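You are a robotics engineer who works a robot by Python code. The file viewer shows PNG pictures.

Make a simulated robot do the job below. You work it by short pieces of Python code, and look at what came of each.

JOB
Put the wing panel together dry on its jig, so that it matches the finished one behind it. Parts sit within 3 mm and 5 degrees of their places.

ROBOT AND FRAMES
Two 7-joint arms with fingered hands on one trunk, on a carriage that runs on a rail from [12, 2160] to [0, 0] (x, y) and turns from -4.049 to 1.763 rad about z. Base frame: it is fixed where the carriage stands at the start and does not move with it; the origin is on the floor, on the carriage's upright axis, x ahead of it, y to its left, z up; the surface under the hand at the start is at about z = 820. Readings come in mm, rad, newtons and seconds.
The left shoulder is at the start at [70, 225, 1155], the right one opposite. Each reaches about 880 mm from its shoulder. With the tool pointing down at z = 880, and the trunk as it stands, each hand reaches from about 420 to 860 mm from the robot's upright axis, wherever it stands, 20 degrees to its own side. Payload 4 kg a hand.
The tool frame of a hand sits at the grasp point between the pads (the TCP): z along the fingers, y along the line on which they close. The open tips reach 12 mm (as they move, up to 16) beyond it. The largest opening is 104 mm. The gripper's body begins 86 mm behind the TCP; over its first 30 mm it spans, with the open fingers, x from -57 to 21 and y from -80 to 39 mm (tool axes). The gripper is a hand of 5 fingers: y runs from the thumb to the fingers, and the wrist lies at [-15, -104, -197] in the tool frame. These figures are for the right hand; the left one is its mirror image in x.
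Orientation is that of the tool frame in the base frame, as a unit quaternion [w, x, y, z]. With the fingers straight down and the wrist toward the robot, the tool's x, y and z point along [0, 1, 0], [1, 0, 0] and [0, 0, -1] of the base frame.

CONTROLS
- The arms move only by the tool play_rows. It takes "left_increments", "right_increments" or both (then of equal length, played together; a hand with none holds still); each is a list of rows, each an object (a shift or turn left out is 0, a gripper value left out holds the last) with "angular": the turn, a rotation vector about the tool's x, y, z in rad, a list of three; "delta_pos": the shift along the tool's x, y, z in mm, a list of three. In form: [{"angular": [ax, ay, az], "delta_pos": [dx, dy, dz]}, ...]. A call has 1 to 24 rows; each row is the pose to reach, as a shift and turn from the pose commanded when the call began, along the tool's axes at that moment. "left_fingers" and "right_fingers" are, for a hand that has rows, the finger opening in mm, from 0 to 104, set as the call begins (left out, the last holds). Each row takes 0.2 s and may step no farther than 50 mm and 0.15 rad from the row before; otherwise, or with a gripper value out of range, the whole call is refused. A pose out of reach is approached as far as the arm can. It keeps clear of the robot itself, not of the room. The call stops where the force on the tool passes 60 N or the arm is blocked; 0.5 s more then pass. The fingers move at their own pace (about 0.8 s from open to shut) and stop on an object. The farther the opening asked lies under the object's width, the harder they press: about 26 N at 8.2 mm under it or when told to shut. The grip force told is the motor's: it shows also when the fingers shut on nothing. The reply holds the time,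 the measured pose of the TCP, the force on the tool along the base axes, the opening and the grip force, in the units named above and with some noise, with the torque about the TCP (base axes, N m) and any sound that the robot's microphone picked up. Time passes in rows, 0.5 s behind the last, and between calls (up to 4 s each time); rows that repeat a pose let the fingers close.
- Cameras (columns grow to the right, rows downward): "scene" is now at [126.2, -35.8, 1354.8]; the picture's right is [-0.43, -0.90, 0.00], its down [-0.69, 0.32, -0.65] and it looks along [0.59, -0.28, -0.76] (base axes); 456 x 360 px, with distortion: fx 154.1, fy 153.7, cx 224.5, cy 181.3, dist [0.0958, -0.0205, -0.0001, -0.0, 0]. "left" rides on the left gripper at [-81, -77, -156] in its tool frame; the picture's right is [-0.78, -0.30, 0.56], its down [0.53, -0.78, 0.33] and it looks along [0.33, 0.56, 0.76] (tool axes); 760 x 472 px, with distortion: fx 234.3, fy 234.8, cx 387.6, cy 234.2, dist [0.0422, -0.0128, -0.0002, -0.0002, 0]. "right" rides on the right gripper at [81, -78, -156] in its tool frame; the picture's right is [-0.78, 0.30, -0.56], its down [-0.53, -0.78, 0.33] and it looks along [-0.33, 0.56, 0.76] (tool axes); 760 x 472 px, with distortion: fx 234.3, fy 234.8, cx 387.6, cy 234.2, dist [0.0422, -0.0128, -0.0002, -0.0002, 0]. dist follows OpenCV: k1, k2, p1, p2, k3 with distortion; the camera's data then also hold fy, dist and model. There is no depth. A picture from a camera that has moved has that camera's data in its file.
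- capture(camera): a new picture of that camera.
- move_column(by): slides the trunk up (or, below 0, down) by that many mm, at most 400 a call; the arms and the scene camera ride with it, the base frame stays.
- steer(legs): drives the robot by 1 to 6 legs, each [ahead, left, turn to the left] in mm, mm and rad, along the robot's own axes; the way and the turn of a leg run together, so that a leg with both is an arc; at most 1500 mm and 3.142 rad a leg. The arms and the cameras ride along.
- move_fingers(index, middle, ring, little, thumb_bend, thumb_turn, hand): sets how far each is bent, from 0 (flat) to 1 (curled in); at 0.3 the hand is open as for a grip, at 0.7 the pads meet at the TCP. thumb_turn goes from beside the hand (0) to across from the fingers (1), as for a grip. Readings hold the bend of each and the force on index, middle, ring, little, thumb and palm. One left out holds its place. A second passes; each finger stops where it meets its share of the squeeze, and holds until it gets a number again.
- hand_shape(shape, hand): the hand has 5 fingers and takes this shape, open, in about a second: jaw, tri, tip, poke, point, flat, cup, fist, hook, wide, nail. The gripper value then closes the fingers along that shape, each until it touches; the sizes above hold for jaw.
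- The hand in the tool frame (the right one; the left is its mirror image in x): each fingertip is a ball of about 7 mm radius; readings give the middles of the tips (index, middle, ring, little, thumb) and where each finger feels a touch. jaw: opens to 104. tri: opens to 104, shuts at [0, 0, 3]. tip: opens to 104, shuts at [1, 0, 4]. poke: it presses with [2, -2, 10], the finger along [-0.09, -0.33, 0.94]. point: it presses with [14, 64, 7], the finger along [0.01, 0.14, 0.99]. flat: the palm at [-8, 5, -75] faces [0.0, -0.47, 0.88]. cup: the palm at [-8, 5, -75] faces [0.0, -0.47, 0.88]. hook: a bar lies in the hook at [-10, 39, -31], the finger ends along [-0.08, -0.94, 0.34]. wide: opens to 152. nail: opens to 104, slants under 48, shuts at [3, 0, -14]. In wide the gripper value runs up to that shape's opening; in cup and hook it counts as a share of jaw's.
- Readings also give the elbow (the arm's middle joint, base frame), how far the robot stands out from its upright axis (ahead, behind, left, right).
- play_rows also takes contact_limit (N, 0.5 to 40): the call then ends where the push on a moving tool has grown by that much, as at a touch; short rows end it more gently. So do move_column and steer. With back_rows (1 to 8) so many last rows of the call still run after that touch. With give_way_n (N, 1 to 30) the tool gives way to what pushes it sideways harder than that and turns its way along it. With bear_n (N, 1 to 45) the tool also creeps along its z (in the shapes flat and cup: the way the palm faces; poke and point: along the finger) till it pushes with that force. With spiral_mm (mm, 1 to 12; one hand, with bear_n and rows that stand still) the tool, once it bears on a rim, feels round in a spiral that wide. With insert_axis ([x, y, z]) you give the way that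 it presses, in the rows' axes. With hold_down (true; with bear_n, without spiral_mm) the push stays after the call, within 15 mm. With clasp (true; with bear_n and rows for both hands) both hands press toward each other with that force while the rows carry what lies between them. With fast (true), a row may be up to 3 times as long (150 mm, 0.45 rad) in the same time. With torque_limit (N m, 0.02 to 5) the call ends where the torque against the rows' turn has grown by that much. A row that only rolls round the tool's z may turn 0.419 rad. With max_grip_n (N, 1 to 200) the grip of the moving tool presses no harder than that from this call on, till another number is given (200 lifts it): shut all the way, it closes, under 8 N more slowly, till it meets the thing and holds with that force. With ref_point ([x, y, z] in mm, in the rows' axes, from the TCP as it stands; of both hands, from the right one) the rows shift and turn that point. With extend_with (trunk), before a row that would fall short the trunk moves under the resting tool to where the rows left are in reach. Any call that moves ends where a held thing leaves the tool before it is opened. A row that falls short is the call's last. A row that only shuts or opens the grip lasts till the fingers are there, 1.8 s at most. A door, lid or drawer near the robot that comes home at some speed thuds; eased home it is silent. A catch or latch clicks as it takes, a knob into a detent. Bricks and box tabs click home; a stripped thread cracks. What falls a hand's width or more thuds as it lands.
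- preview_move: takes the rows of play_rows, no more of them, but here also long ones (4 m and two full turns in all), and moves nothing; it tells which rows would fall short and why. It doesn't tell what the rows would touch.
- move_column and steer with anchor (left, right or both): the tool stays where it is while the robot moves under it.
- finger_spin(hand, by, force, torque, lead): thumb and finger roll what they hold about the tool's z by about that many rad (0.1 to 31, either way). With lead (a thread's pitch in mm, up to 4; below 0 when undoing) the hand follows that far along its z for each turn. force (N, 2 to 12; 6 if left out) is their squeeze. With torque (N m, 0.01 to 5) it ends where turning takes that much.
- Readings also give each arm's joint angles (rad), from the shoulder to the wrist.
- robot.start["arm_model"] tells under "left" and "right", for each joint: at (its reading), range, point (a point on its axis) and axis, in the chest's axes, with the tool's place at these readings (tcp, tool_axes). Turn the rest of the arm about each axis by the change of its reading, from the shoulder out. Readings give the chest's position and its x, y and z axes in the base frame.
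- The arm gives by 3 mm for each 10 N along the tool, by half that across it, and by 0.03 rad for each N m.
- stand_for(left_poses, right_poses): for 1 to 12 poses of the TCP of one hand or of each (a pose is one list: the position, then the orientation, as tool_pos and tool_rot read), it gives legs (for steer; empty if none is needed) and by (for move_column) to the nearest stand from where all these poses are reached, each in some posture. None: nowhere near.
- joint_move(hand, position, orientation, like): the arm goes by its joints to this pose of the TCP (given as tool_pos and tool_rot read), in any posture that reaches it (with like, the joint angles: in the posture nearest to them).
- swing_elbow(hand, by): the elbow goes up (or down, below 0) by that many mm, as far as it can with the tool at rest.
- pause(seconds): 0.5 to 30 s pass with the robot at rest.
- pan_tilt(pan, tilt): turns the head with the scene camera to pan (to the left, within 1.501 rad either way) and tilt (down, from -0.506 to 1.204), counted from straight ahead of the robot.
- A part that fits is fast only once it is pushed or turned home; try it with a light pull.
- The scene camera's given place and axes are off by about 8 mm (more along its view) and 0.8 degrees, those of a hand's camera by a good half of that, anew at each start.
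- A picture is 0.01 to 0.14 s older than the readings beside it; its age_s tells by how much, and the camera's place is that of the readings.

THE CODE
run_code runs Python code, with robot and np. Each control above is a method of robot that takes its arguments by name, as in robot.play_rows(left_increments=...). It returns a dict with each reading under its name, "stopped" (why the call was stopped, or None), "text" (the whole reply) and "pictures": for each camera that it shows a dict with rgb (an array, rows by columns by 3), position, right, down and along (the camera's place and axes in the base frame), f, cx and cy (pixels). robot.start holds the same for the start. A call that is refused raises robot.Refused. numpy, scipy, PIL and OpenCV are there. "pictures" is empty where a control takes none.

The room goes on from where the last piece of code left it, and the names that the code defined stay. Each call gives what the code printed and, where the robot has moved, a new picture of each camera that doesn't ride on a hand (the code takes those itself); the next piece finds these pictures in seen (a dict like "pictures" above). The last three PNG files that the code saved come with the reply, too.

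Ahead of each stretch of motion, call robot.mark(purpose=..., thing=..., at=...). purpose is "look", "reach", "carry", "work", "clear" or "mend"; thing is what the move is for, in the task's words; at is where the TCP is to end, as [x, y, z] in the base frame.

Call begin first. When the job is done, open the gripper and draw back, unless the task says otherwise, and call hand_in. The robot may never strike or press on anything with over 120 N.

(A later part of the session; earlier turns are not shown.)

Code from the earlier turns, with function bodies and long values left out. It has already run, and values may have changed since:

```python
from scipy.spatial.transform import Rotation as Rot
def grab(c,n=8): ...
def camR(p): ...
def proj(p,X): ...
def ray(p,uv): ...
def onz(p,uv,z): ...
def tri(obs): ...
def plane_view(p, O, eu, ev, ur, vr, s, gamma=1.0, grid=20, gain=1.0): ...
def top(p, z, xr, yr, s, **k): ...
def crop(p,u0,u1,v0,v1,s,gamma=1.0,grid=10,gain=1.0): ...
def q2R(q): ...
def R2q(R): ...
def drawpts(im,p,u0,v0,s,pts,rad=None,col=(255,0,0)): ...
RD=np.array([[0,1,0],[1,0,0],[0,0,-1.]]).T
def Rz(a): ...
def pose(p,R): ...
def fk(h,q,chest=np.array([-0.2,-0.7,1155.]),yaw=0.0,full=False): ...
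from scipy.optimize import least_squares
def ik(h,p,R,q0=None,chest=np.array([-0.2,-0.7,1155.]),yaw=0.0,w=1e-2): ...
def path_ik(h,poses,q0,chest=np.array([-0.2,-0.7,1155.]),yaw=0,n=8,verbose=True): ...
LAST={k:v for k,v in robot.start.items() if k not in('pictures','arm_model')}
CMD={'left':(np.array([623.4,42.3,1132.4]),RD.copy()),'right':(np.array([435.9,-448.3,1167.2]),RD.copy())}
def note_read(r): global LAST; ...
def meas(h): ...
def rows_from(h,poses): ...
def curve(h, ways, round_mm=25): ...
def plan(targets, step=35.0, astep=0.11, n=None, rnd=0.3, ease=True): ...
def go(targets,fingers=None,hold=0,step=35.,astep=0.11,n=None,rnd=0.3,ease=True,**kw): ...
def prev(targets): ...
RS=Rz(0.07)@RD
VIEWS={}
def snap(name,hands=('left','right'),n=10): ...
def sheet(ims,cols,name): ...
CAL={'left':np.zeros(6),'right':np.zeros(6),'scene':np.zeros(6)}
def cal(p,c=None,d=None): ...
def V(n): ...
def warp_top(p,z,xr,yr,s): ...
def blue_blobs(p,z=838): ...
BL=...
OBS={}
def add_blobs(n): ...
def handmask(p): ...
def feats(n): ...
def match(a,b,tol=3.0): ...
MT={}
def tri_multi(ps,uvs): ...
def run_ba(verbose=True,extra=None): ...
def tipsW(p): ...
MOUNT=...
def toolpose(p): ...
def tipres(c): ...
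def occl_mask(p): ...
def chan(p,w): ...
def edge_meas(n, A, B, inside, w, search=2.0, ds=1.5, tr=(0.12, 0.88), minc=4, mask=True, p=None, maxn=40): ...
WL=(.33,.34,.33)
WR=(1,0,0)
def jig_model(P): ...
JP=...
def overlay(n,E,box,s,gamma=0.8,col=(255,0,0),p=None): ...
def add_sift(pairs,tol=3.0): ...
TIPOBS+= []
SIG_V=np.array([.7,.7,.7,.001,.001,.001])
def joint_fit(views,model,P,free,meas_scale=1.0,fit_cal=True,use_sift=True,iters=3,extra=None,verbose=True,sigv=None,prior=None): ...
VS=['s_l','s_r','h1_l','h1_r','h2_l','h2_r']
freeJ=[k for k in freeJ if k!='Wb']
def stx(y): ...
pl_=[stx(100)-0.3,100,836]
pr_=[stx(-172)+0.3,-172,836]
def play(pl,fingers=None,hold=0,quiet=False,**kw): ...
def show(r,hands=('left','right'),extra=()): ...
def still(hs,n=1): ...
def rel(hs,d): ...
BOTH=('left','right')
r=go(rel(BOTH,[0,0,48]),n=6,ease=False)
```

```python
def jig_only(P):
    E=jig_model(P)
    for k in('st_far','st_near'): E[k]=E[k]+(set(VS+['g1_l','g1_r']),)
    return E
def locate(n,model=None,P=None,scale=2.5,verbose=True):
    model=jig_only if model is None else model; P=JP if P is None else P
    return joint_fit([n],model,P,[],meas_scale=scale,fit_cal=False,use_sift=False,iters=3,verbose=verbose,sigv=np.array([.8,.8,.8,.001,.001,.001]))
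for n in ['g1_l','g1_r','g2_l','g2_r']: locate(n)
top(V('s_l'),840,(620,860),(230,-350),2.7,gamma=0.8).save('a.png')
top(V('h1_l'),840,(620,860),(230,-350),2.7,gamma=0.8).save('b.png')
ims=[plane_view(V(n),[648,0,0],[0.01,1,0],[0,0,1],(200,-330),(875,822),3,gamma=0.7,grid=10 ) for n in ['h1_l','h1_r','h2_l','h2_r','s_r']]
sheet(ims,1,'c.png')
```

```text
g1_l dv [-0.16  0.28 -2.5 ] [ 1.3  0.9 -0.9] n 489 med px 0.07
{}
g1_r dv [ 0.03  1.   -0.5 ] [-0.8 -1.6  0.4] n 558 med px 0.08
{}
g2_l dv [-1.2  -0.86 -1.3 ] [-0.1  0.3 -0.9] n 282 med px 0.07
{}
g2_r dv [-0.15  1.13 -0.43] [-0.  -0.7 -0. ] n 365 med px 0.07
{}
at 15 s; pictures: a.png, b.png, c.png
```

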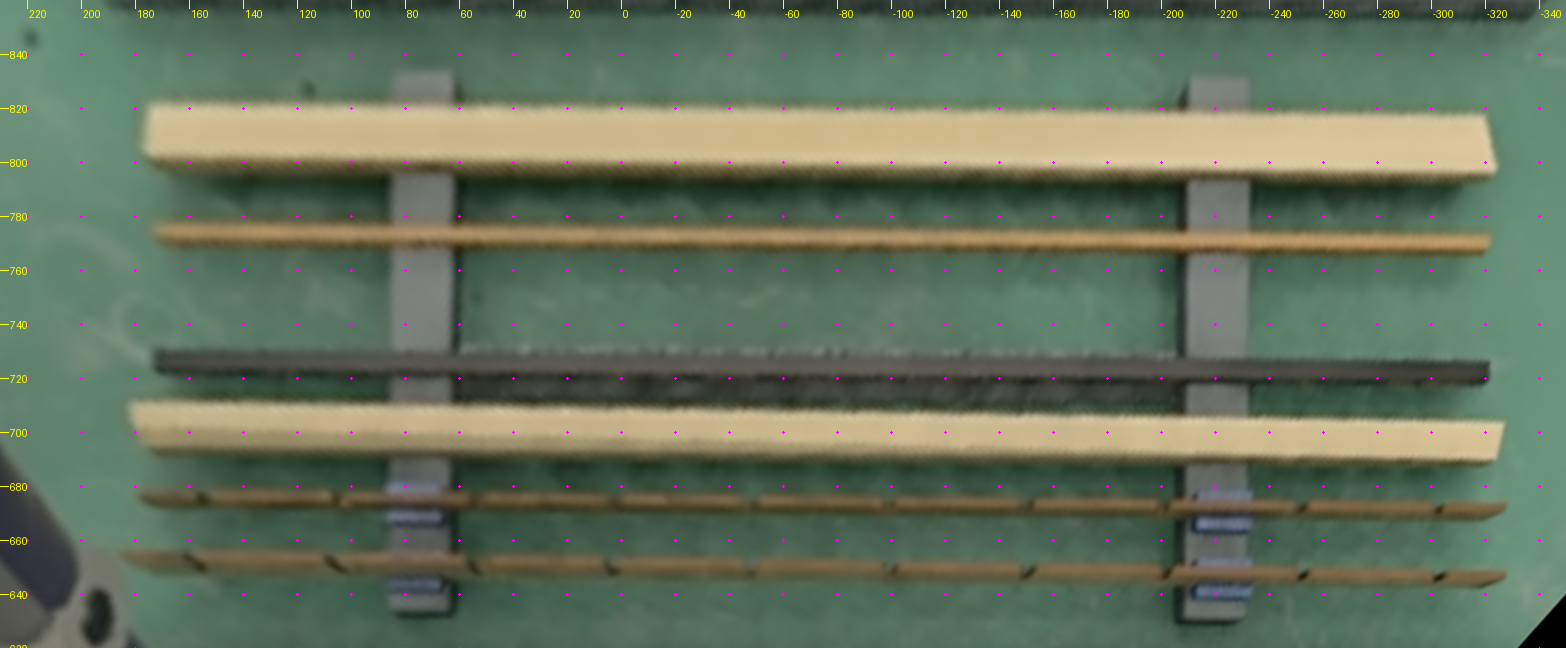

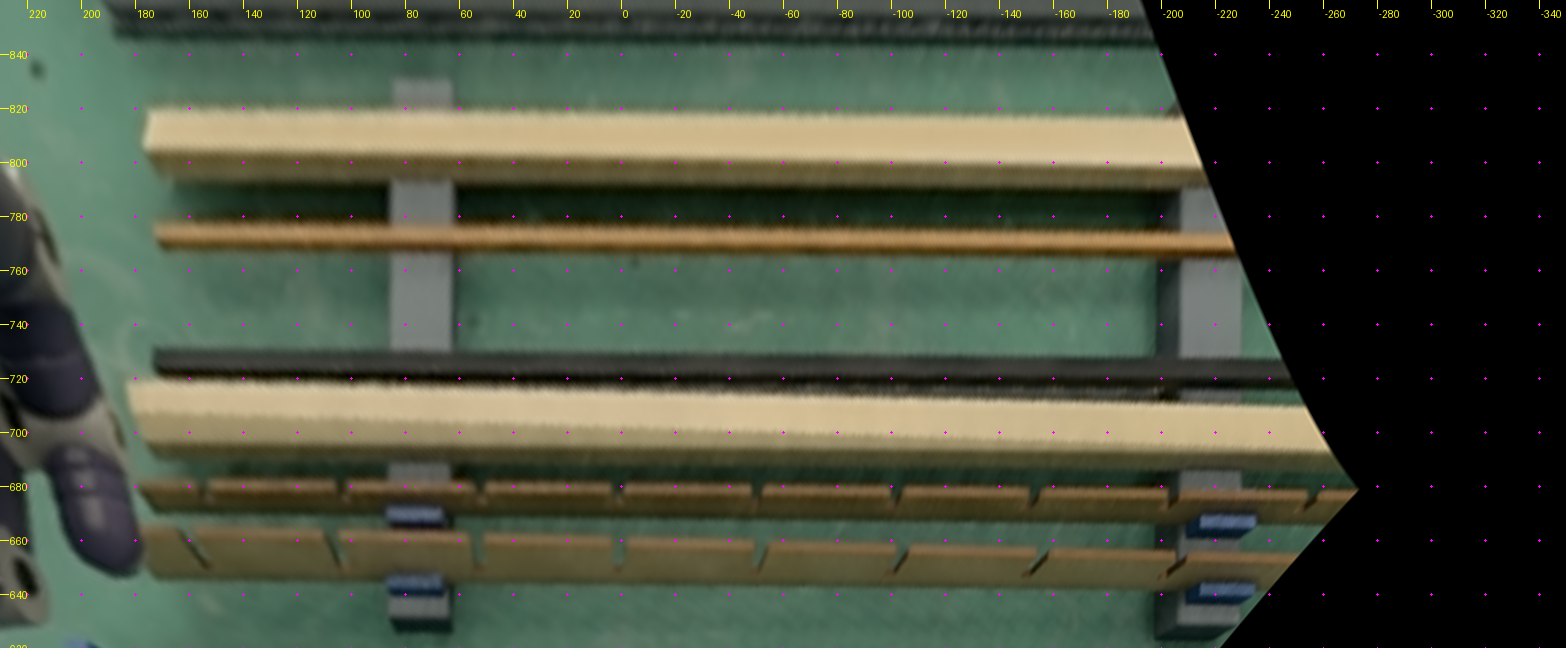

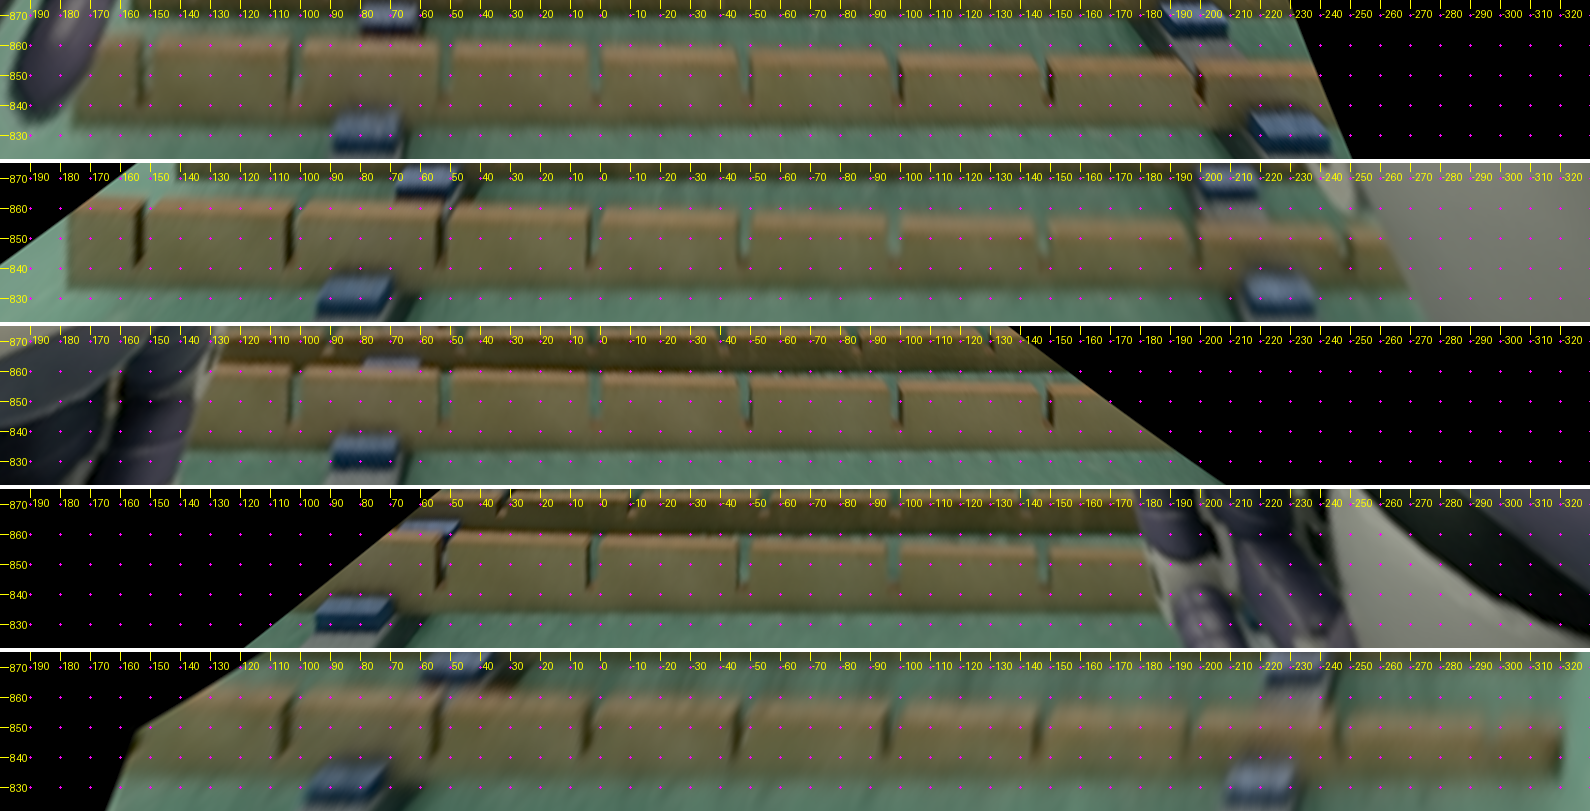

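```python
def toolcam(p):
    # the picture with its camera given in the tool frame
    h=p['cam']; t,Mr=MOUNT[h]; q=dict(p); q['position']=t; q['right'],q['down'],q['along']=Mr; q['dv']=None
    return cal(q,None,np.zeros(6))
def onplane(p,uv,n,d):
    v=ray(p,uv); n=np.array(n,float); t=(d-p['position']@n)/(v@n); return p['position']+v*np.asarray(t)[...,None]
def truetool(n):
    p=VIEWS[n]; return toolpose(cal(p,np.zeros(6)))
for n,uvs in [('g2_l',[(393.5,303),(378,240),(399,314),(360,212)]),('g1_l',[(396.5,310.5),(373.5,231)])]:
    print(n,[onplane(toolcam(VIEWS[n]),uv,(1,0,0),-10).round(1) for uv in uvs])
for n in ['g1_l','g1_r','g2_l','g2_r','h2_l','h2_r','h1_l','h1_r']:
    t,R=truetool(n); print(n,t.round(1),'-read',(t-VIEWS[n]['tool'][0]).round(1),'-cmd',(t-VIEWS[n]['cmd'][0]).round(1),Rot.from_matrix(R@VIEWS[n]['cmd'][1].T).as_rotvec().round(4))
def rack_model(P):
    E={}
    def hl(name,x,a,z,b,y0,y1,ins,w,s=2.0,vs=None): E[name]=(np.array([x+a*y0,y0,z+b*y0]),np.array([x+a*y1,y1,z+b*y1]),np.array(ins,float),w,s,vs)
    zr=P['zr']
    for i in '12':
        y=P['by'+i]
        for sg in(1,-1): E[f'bar{i}{sg}']=(np.array([735,y+sg*P['bw']/2,zr]),np.array([762,y+sg*P['bw']/2,zr]),np.array([0,-sg,0.]),(0.8,-0.5,0.7),2.5)
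    hl('s2_far',P['s2']+2.5,P['a_s2'],zr+5,0,-300,165,(-1,0,0),(1,-.7,0))
    hl('s2_near',P['s2']-2.5,P['a_s2'],zr+5,0,-300,165,(1,0,0),WR)
    hl('sp_far',P['sp']+P['spw']/2,P['a_sp'],P['spz'],0,-300,165,(-1,0,0),(0,-1,0))
    hl('fw_bot',P['fw']-1.5,P['a_fw'],zr,0,-200,55,(0,0,1),(1,-.3,-1))
    hl('fw_top',P['fw']-1.5,P['a_fw'],P['fwz'],P['a_fwz'],-300,165,(1,0,0),(1,-0.8,0))
    hl('fw_topb',P['fw']+1.5,P['a_fw'],P['fwz'],P['a_fwz'],-300,165,(-1,0,0),(1,-1,0))
    hl('rw_top',P['rw']-1.5,P['a_rw'],P['rwz'],P['a_rwz'],-300,165,(1,0,0),(1,-0.5,0))
    hl('rw_topb',P['rw']+1.5,P['a_rw'],P['rwz'],P['a_rwz'],-300,165,(-1,0,0),(1,-1,0))
    hl('le_far',P['le1'],P['a_le1'],P['lez'],P['a_lez'],-300,165,(-1,0,0),WL)
    hl('te_near',P['te0'],P['a_te'],P['tez'],P['a_tez'],-300,165,(1,0,0),WL)
    hl('te_far',P['te1'],P['a_te'],P['tez1'],0,-300,165,(-1,0,0),(1,-.5,0))
    hl('te_bot',P['te0'],P['a_te'],zr,0,-200,55,(0,0,1),(1,0,0))
    return E
RP=dict(zr=835.,by1=75.,by2=-221.,bw=22.,s2=773.5,a_s2=0.008,sp=726.,a_sp=0.008,spw=6.,spz=841.,fw=650.,a_fw=0.008,fwz=857.5,a_fwz=0.02,rw=674.,a_rw=0.008,rwz=849.,a_rwz=0.005,
        le1=705.,a_le1=0.01,lez=851.,a_lez=0.012,te0=798.,a_te=0.008,tez=843.,a_tez=0.005,te1=823.,tez1=838.)
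RV=['s_l','s_r','h1_l','h1_r','h2_l','h2_r','g2_l','g2_r']
def scene_fit(views,model,P,free,iters=3,scale=1.5,verbose=True,prior=None,ret=False):
    for it in range(iters):
        E=model(P); Ms=[]; pv={n:V(n) for n in views}
        for n in views:
            for k,e in E.items():
                if len(e)>5 and e[5] is not None and n not in e[5]: continue
                m=edge_meas(n,e[0],e[1],e[2],e[3],e[4]*(scale if it==0 else 1),p=pv[n])
                if m: m['k']=k; Ms.append(m)
        def f(x,parts=False):
            Q=dict(P);Q.update(zip(free,x)); E=model(Q); res=[]
            for m in Ms:
                A,B=E[m['k']][:2]; res.append(((proj(pv[m['n']],A+(B-A)*m['t'][:,None])-m['uv'])*m['N']).sum(1))
            if parts: return res
            r=[e/0.25/np.sqrt(max(1,len(e)/6)) for e in res]+[np.array([(Q[k]-P[k])*(10 if k.startswith('a_') else 0.05) for k in free])]
            if prior: r.append(np.array([(Q[k]-v[0])/v[1] for k,v in prior.items()]))
            return np.concatenate(r)
        s=least_squares(f,[P[k] for k in free],loss='cauchy',f_scale=0.7,x_scale='jac',max_nfev=15); P.update(zip(free,s.x))
    sd=np.sqrt(np.diag(np.linalg.inv(s.jac.T@s.jac)))
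    if verbose:
        print({k:(round(float(P[k]),4 if k.startswith('a_') else 2),round(float(e),4 if k.startswith('a_') else 2)) for k,e in zip(free,sd)})
    if verbose>1:
        D={}
        for m,e in zip(Ms,f(s.x,True)): D.setdefault(m['k'],[]).append(f"{m['n']}:{np.median(e):.2f}")
        for k in D: print('  ',k,' '.join(D[k]))
    if ret: return Ms
scene_fit(RV,rack_model,RP,list(RP),verbose=2)
overlay('h2_l',rack_model(RP),(380,760,0,220),4).save('a.png')
```

```text
g2_l [array([-10. , -34.1, -24.9]), array([-10. ,  21.3, -16.2]), array([-10. , -41.4, -22.5]), array([-10. ,  44.8, -30.7])]
g1_l [array([-10. , -39.2, -24.2]), array([-10. ,  29.8, -18.7])]
g1_l [545.5 100.4 828.8] -read [-0.9  0.1  0.6] -cmd [-0.9  0.1  0.6] [ 0.0045 -0.0048  0.0023]
g1_r [ 564.1 -171.6  827.2] -read [-1.7  0.4 -0.5] -cmd [-1.7  0.4 -0.5] [-0.0014 -0.0015 -0.0019]
g2_l [545.7 100.5 875.9] -read [-0.5 -0.4  0.1] -cmd [0.3 0.5 0.2] [ 0.0045 -0.0052  0.0015]
g2_r [ 563.9 -172.1  873.8] -read [-0.2  0.1  0.7] -cmd [-0.3 -0.1 -0.8] [-0.0002 -0.0002 -0.0018]
h2_l [547.5 100.5 881.6] -read [0.6 0.1 1. ] -cmd [0.5 0.5 1.6] [ 0.0048 -0.0037  0.002 ]
h2_r [ 564.2 -171.8  880.4] -read [-0.3 -0.2  0.5] -cmd [-1.8  0.2  0.4] [-0.0012 -0.0007 -0.002 ]
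h1_l [550.9 110.4 961.2] -read [0.3 0.6 0.8] -cmd [0.9 0.4 1.2] [ 0.0046 -0.0035  0.0017]
h1_r [ 564.7 -169.2  959.9] -read [-0.3 -0.3  0.2] -cmd [-0.3  0.8 -0.1] [-0.0034  0.0004 -0.0022]
{'zr': (835.03, 0.1), 'by1': (75.05, 0.08), 'by2': (-222.5, 0.1), 'bw': (23.01, 0.1), 's2': (773.01, 0.14), 'a_s2': (0.0094, 0.0007), 'sp': (726.13, 8.95), 'a_sp': (0.0099, 0.0008), 'spw': (6.06, 17.89), 'spz': (840.73, 0.23), 'fw': (648.08, 0.1), 'a_fw': (0.0098, 0.0008), 'fwz': (857.7, 0.13), 'a_fwz': (0.0255, 0.0012), 'rw': (672.69, 0.23), 'a_rw': (0.0092, 0.0018), 'rwz': (849.08, 0.24), 'a_rwz': (0.0009, 0.0021), 'le1': (704.16, 0.27), 'a_le1': (0.0118, 0.0023), 'lez': (853.28, 0.25), 'a_lez': (0.0132, 0.0023), 'te0': (798.37, 0.17), 'a_te': (0.0097, 0.0009), 'tez': (843.22, 0.14), 'a_tez': (0.008, 0.001), 'te1': (822.18, 0.33), 'tez1': (836.95, 0.23)}
   bar11 s_l:-0.02 s_r:-0.21 h1_l:-0.03 h1_r:0.20 h2_l:-0.08 g2_l:-0.07
   bar1-1 s_l:0.21 s_r:0.03 h1_l:0.17 h1_r:-0.27 h2_l:0.10 h2_r:-0.09 g2_l:0.10 g2_r:-0.33
   bar21 s_l:0.16 s_r:0.62 h1_l:-0.02
   bar2-1 s_l:0.01 s_r:-0.58 h1_l:0.15
   s2_far s_l:-0.19 s_r:-0.30 h1_l:-0.14 h1_r:-0.22 h2_l:-0.24 h2_r:-0.51 g2_l:-0.25 g2_r:-0.21
   s2_near s_l:0.01 s_r:-0.23 h1_l:-0.26 h1_r:-0.36 h2_l:-0.28 h2_r:-0.19 g2_l:-0.26 g2_r:-0.50
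   sp_far s_l:-0.09 s_r:0.10 h1_l:0.05 h1_r:0.13 h2_l:-0.02 h2_r:-0.14 g2_l:-0.04 g2_r:0.13
   fw_bot s_l:0.22 s_r:-0.03 h1_l:-0.07 h1_r:-0.03 h2_l:0.05 h2_r:0.14 g2_l:0.07 g2_r:-0.00
   fw_top s_l:-0.95 s_r:-0.83 h1_l:-0.45 h1_r:-0.54 h2_l:-0.23 h2_r:-0.18 g2_l:-0.16 g2_r:-0.26
   fw_topb s_l:-0.18 s_r:-0.40 h1_l:-0.23 h1_r:-0.29 h2_l:-0.29 h2_r:-0.32 g2_l:-0.37 g2_r:-0.25
   rw_top s_l:-0.43 s_r:-0.52 h1_l:-0.25 h1_r:-0.33 h2_l:-0.23 h2_r:-0.13 g2_l:-0.20 g2_r:-0.31
   rw_topb s_l:-0.39 s_r:-0.60 h1_l:-0.49 h1_r:-0.56 h2_l:-0.17 h2_r:-0.30 g2_l:-0.13 g2_r:-0.10
   le_far s_l:0.00 s_r:-0.08 h1_l:0.11 h1_r:-0.00 h2_l:0.07 h2_r:-0.21 g2_l:0.06 g2_r:0.04
   te_near s_l:-0.11 s_r:-0.17 h1_l:-0.06 h1_r:-0.17 h2_l:0.04 h2_r:0.21 g2_l:0.08 g2_r:-0.10
   te_far s_l:-0.03 s_r:-0.04 h1_l:0.06 h1_r:0.05 h2_l:0.03 h2_r:-0.22 g2_l:-0.02 g2_r:0.13
   te_bot s_l:1.74 s_r:1.85 h1_l:-0.23 h1_r:-0.28 h2_l:0.08 h2_r:0.18 g2_l:0.16 g2_r:-0.08
at 15 s; pictures: a.png
```

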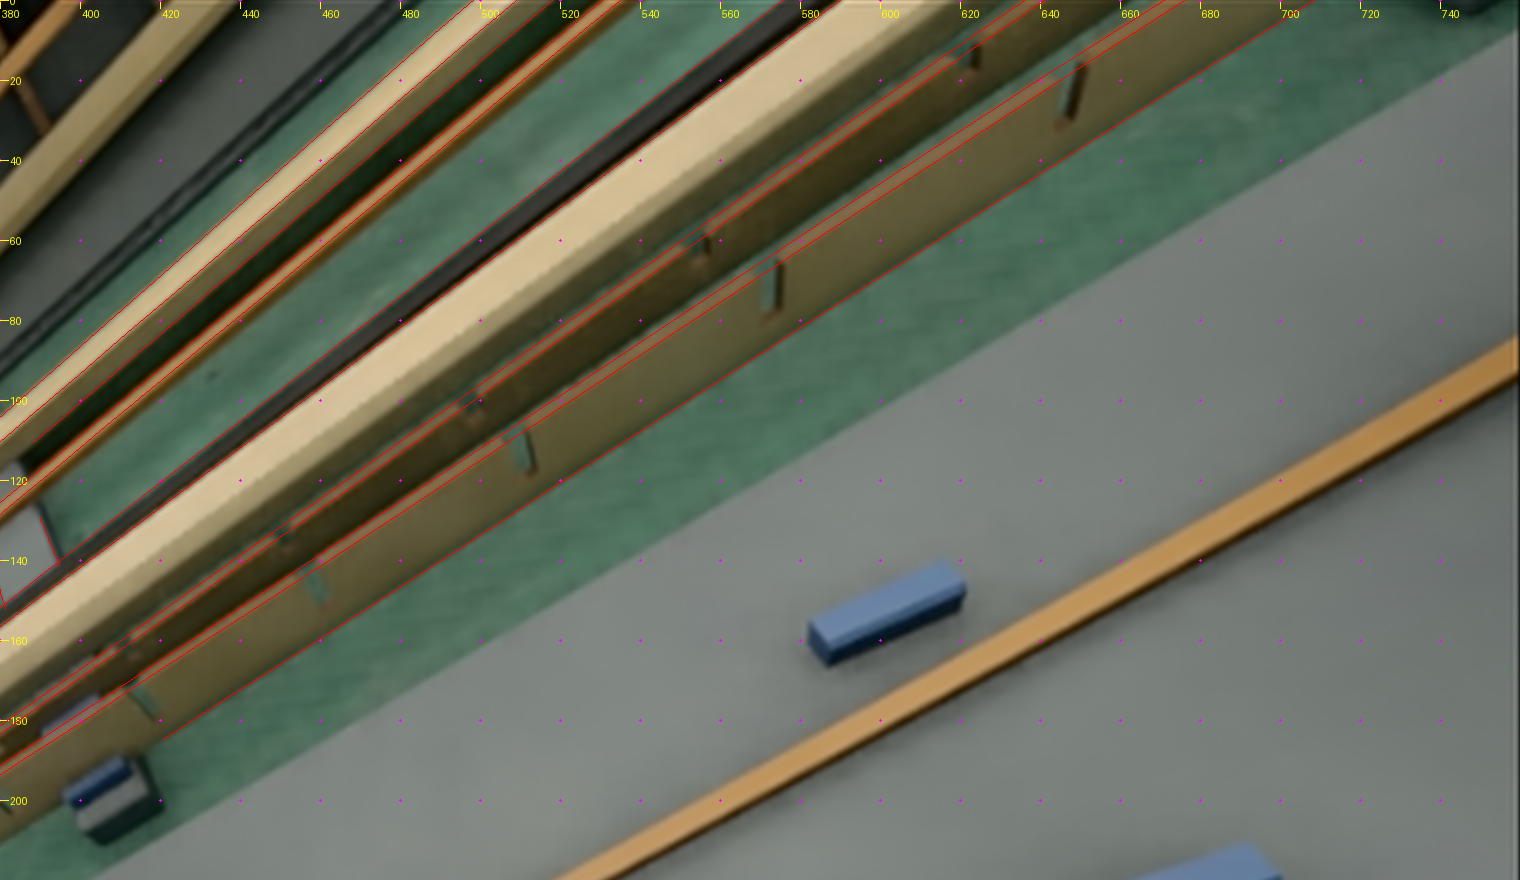

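```python
def rigid(base,c,d,rv=(0,0,0)):
    Rw=Rot.from_rotvec(rv).as_matrix(); c=np.array(c,float)
    return {h:(c+np.array(d,float)+Rw@(p-c),Rw@R) for h,(p,R) in base.items()}
def ways(lst): return {h:[w[h] for w in lst] for h in lst[0]}
def cur(hs=BOTH): return {h:CMD[h] for h in hs}
base=cur()
# the stringer's axis in the two pinches
sl=CMD['left'][0]+RS@np.array([-3,-2.5,-9.3]); sr=CMD['right'][0]+RS@np.array([3,-2.5,-9.3])
c=(sl+sr)/2; print(sl,sr,(sl-sr)[0]/(sl-sr)[1])
rv=(Rot.from_rotvec([0,-0.07,0])*Rot.from_rotvec([0,0,-0.0767])).as_rotvec()
tgt=np.array([750+0.0097*c[1],c[1]-0.5,837.5+2.0])
w1=rigid(base,c,[40,0,10],rv*0.25); w2=rigid(base,c,tgt-c+[0,0,42],rv); w3=rigid(base,c,tgt-c+[0,0,8],rv); w4=rigid(base,c,tgt-c,rv)
robot.mark(purpose='carry',thing='stringer, from the jig to its free place on the rack',at=list(map(float,w4['left'][0])))
r=go(ways([w1,w2,w3]),step=28)
r=go(ways([w4]),n=3,ease=False,contact_limit=2.5)
snap('p1')
sheet([crop(VIEWS['p1_l'],300,470,180,350,4.5,gamma=0.7),crop(VIEWS['p1_r'],300,470,180,350,4.5,gamma=0.7)],2,'a.png')
```

```text
[543.13187476  96.83248988 885.        ] [ 561.42106092 -169.18220412  883.9       ] -0.0687525410001714
t 18.3 stopped: None
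  left [754.0, 100.9, 836.2] cmd [753.8  99.6 839. ] rot [-0.002  0.001  0.005] F [-1.0, 1.6, -0.5] T [0.0, 0.04, -0.01] gap 0.9 grip 4.3 ff [3.5, 0.0, 0.0, 0.0, 3.7, 0.1]
  right [751.2, -173.8, 835.6] cmd [ 751.7 -173.   837.8] rot [-0.     0.002  0.004] F [0.5, -1.1, 0.2] T [0.03, 0.02, -0.02] gap 1.1 grip 5.1 ff [3.0, 0.1, 0.0, 0.0, 3.1, 0.1]
  * left_touch [[-0.6, -0.2, -7.7], None, None, None, [0.5, -4.8, -8.7]]
  * right_touch [[0.2, 0.0, -8.8], None, None, None, [-0.1, -4.7, -8.0]]
t 19.5 stopped: stopped in row 3 (right hand): the force on the tool changed by as much as was asked; the commanded pose now lies on the row's line, as far along as the tool got
  left [752.4, 99.8, 831.6] cmd [753.8  99.6 831.6] rot [-0.002  0.001  0.005] F [0.8, 0.7, 1.2] T [-0.01, -0.01, 0.0] gap 0.8 grip 5.3 ff [3.6, 0.0, 0.0, 0.0, 3.9, 0.0]
  right [751.9, -174.0, 831.0] cmd [ 751.7 -173.   831. ] rot [-0.     0.002  0.004] F [0.5, -1.1, 0.5] T [0.02, 0.0, -0.03] gap 1.1 grip 4.9 ff [3.1, 0.1, 0.0, 0.0, 3.4, 0.0]
  * left_touch [[-0.4, 0.0, -7.8], None, None, None, [-0.3, -5.8, -8.6]]
  * right_touch [[0.0, -1.1, -9.1], None, None, None, [-0.7, -5.7, -7.8]]
p1 left cam in tool [ -80.8  -75.8 -154.7] cam-cmd [ -80.8  -76.8 -155. ] [0.6748 0.6692 2.5101]
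p1 right cam in tool [  80.2  -78.1 -155.9] cam-cmd [  78.9  -77.9 -156.1] [ 0.6718 -0.6667 -2.5034]
at 20 s; pictures: scene, a.png
```

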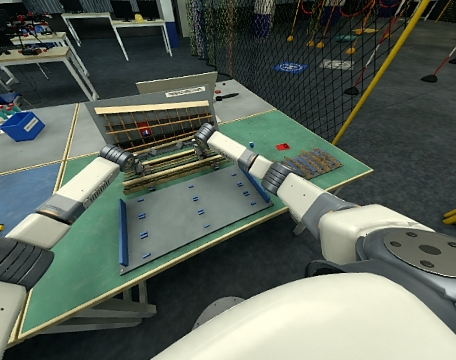

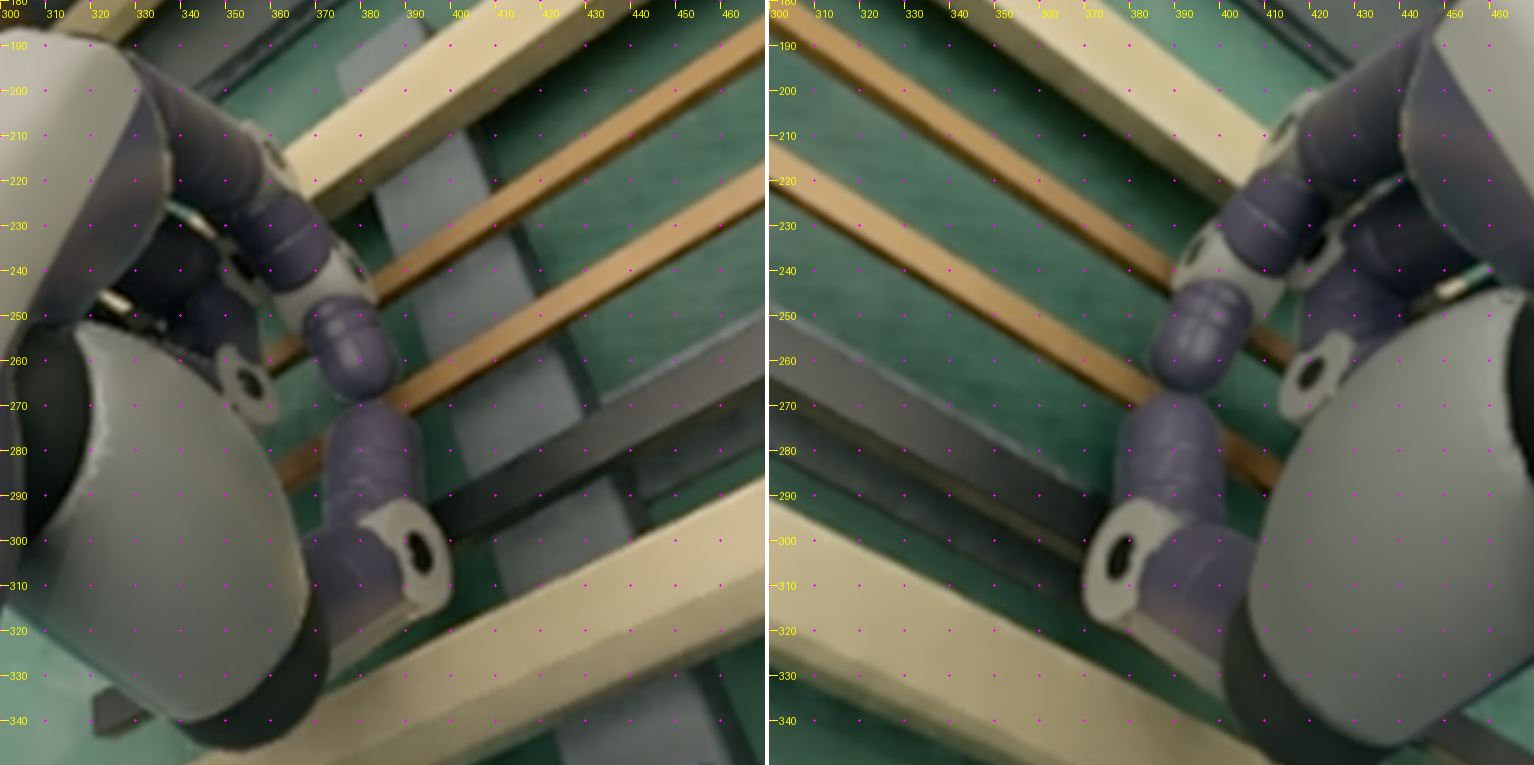

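```python
crop(VIEWS['p1_r'],0,420,0,472,3.2,gamma=0.6,grid=20).save('b.png')
robot.mark(purpose='clear',thing='stringer on the rack',at=[700,100,890])
r=play(still(BOTH,2),fingers={'left':9,'right':9})
RW=Rz(-0.0097)@RD
up=rigid(cur(),[0,0,0],[0,0,30])
w={'left':(np.array([690,115,895.]),RW),'right':(np.array([688,-172,895.]),RW)}
r=go(ways([up,w]),step=22)
robot.mark(purpose='reach',thing='rear web',at=[674,125,850])
r=note_read(robot.hand_shape(shape='tip',hand='left')); r=note_read(robot.hand_shape(shape='tip',hand='right')); show(r)
snap('w0')
for h in 'lr':
    p=VIEWS['w0_'+h]; crop(p,0,760,0,472,2,gamma=0.8,grid=50).save(h+'.png')
```

```text
t 20.8 stopped: None
  left [752.5, 99.9, 832.0] cmd [753.8  99.6 831.6] rot [-0.002  0.001  0.005] F [1.3, 0.3, 1.5] T [0.03, 0.05, -0.02] gap 10.2 grip 0.0 ff [0.0, 0.1, 0.1, 0.1, 1.1, 0.0]
  right [751.9, -173.9, 831.4] cmd [ 751.7 -173.   831. ] rot [-0.     0.002  0.002] F [1.7, 0.0, 2.1] T [-0.01, 0.04, 0.0] gap 9.2 grip 0.1 ff [0.0, 0.0, 0.1, 0.0, 1.5, 0.0]
  * left_mean force [0.13, 0.07, 0.66]
  * left_touch [None, None, None, None, [-0.6, -25.7, -9.0]]
  * right_mean force [0.33, -0.19, 0.67]
  * right_touch [None, None, None, None, [2.2, -25.9, -10.0]]
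t 22.7 stopped: None
  left [689.8, 116.7, 895.6] cmd [690. 115. 895.] rot [-0.003 -0.003  0.001] F [0.2, -0.7, -0.2] T [0.02, -0.02, 0.0] gap 9.6 grip 0.0 ff [0.1, 0.0, 0.0, 0.1, 0.0, 0.1]
  right [689.7, -171.8, 895.0] cmd [ 688. -172.  895.] rot [-0.    -0.003  0.001] F [0.2, -0.7, -0.2] T [0.0, 0.0, 0.03] gap 10.4 grip 0.1 ff [0.0, 0.0, 0.0, 0.1, 0.1, 0.0]
t 24.5 stopped: None
  left [690.4, 115.6, 895.8] cmd [690. 115. 895.] rot [-0.003 -0.003  0.001] F [-0.2, 0.0, -0.5] T [-0.02, -0.02, -0.02] gap 103.7 grip 0.0 ff [0.0, 0.1, 0.0, 0.1, 0.0, 0.0]
  right [689.8, -171.6, 895.0] cmd [ 688. -172.  895.] rot [-0.    -0.003  0.001] F [0.3, 0.2, -0.5] T [0.03, -0.01, -0.03] gap 94.2 grip 0.0 ff [0.0, 0.0, 0.1, 0.1, 0.0, 0.0]
w0 left cam in tool [ -81.1  -78.3 -156. ] cam-cmd [ -80.2  -78.2 -156.8] [0.6714 0.6759 2.5082]
w0 right cam in tool [  80.1  -77.6 -154.7] cam-cmd [  80.5  -76.4 -154.5] [ 0.6753 -0.6757 -2.5042]
at 25 s; pictures: scene, b.png, l.png, r.png
```

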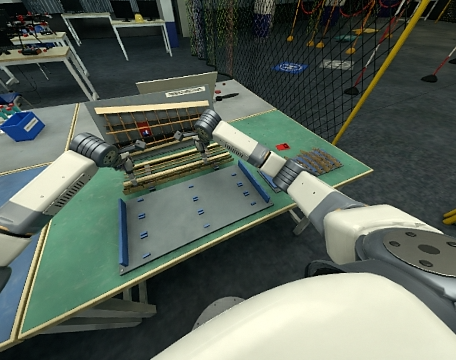

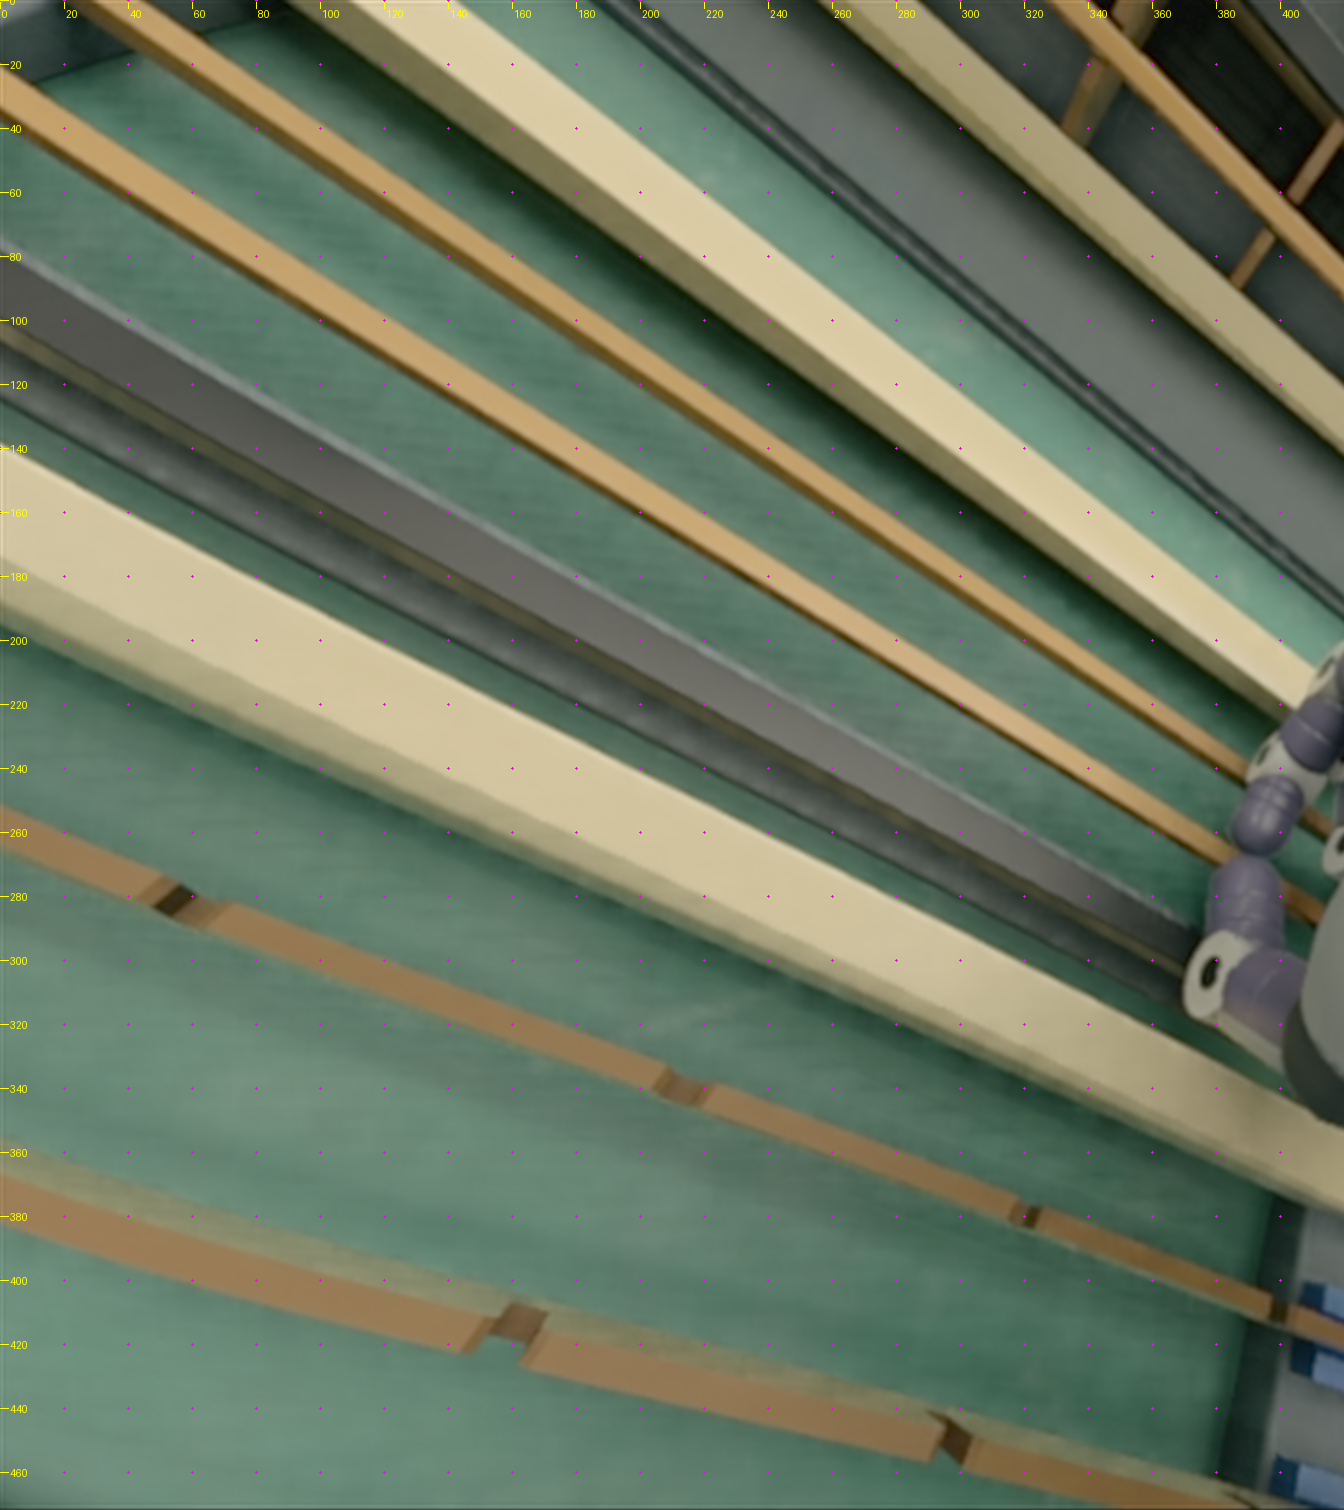

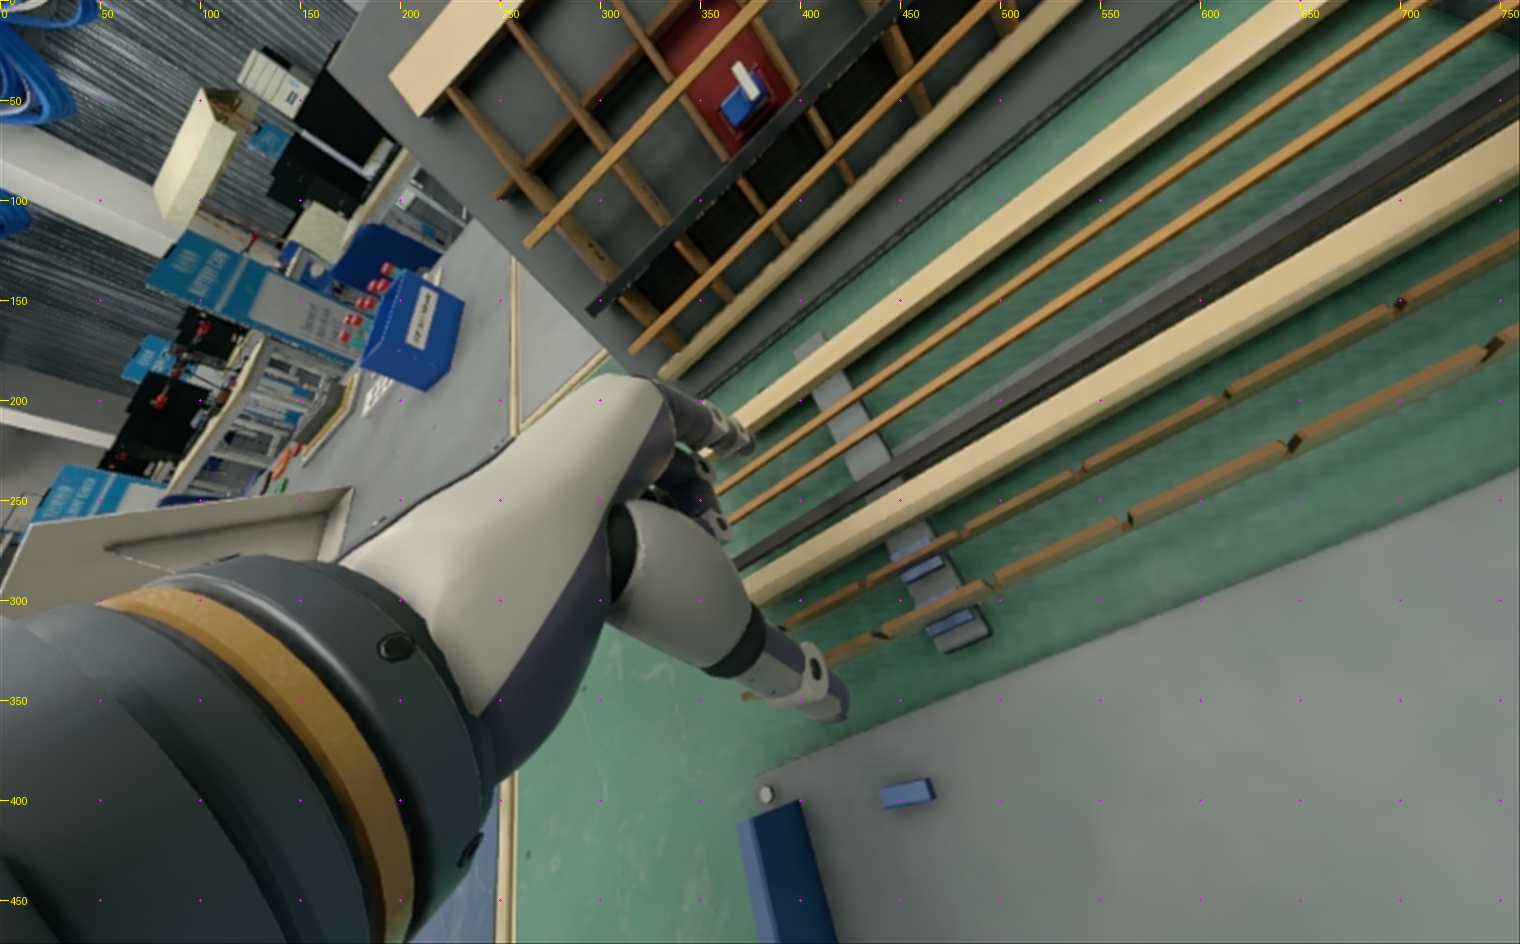

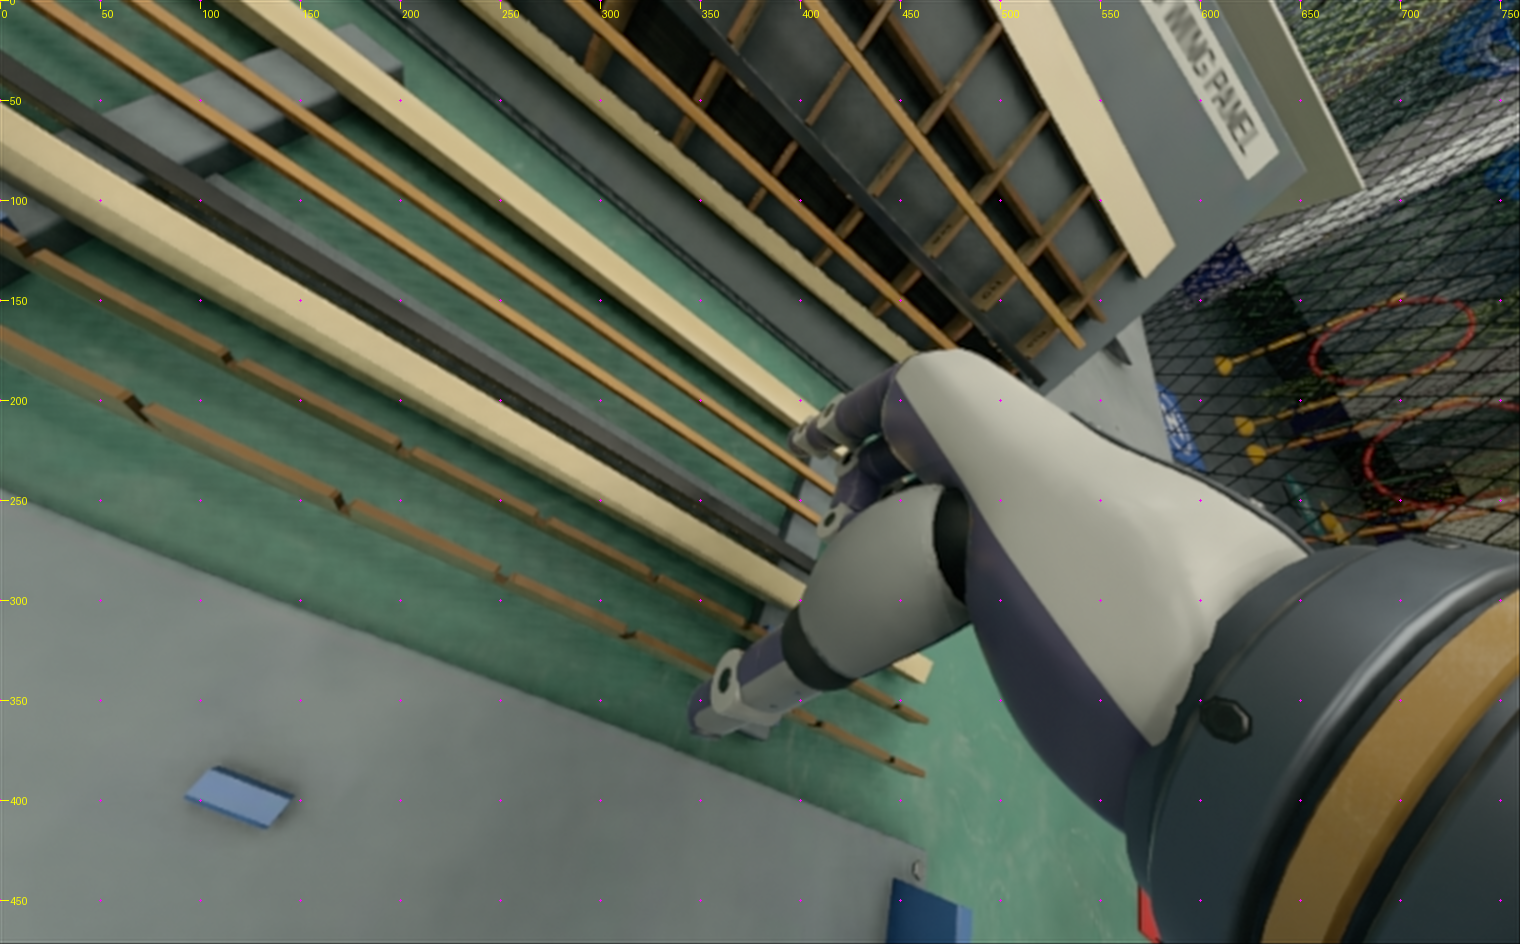

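```python
GONE=set()
def world_model(P=None):
    E=jig_only(JP); R_=rack_model(RP)
    for k,e in R_.items():
        if k in('te_bot','fw_top','rw_top','sp_far','s2_near','s2_far') or k[:2] in GONE: continue
        E[k]=e
    return E
def locate(n,scale=2.5,verbose=True,model=None):
    M=joint_fit([n],model or world_model,{},[],meas_scale=scale,fit_cal=False,use_sift=False,iters=3,verbose=False,sigv=np.array([.8,.8,.8,.001,.001,.001]))
    t,R=truetool(n); p=VIEWS[n]
    if verbose: print(n,'dv',p['dv'][:3].round(1),(p['dv'][3:]*1e3).round(1),'tool',t.round(2),'-cmd',(t-p['cmd'][0]).round(2),Rot.from_matrix(R@p['cmd'][1].T).as_rotvec().round(4),'edges',len(M[n]),'med',np.median(np.abs(np.concatenate([m['off'] for m in M[n]]))).round(2))
for n in ['w0_l','w0_r','p1_l','p1_r']: locate(n)
def side(n,y,xr,zr,s,a=0.0097,**k): return plane_view(V(n),[0,y,0],[1,-a,0],[0,0,1],xr,(max(zr),min(zr)),s,**k)
sheet([top(V(n),835,(560,700),(230,140),5.5,gamma=0.6,grid=10) for n in ['w0_l','h1_l','s_l']],3,'a.png')
sheet([top(V(n),835,(560,700),(-280,-370),5.5,gamma=0.6,grid=10) for n in ['w0_r','s_r','h2_r']],3,'b.png')
sheet([crop(V('w0_l'),355,435,380,472,8,gamma=0.6),crop(V('w0_r'),425,505,380,472,8,gamma=0.6)],2,'c.png')
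```

```text
w0_l dv [ 0.1 -1.3 -1.4] [ 3.7 -0.8 -2. ] tool [689.75 114.32 897.27] -cmd [-0.25 -0.68  2.27] [-0.     -0.0001  0.0003] edges 12 med 0.23
w0_r dv [-0.  -0.  -1.2] [3.2 0.4 1.8] tool [ 689.24 -172.87  894.8 ] -cmd [ 1.24 -0.87 -0.2 ] [-0.0039 -0.0013  0.0018] edges 12 med 0.2
p1_l dv [-0.7 -0.9 -2.5] [ 6.4 -6.7 -2.8] tool [752.73  98.76 832.35] -cmd [-1.12 -0.86  0.75] [-0.0008  0.0095  0.0021] edges 8 med 0.32
p1_r dv [-0.3 -0.6  0.2] [3.3 1.  0.3] tool [ 751.49 -175.09  830.73] -cmd [-0.25 -2.08 -0.27] [-0.0029  0.0058  0.0029] edges 6 med 0.33
at 25 s; pictures: a.png, b.png, c.png
```

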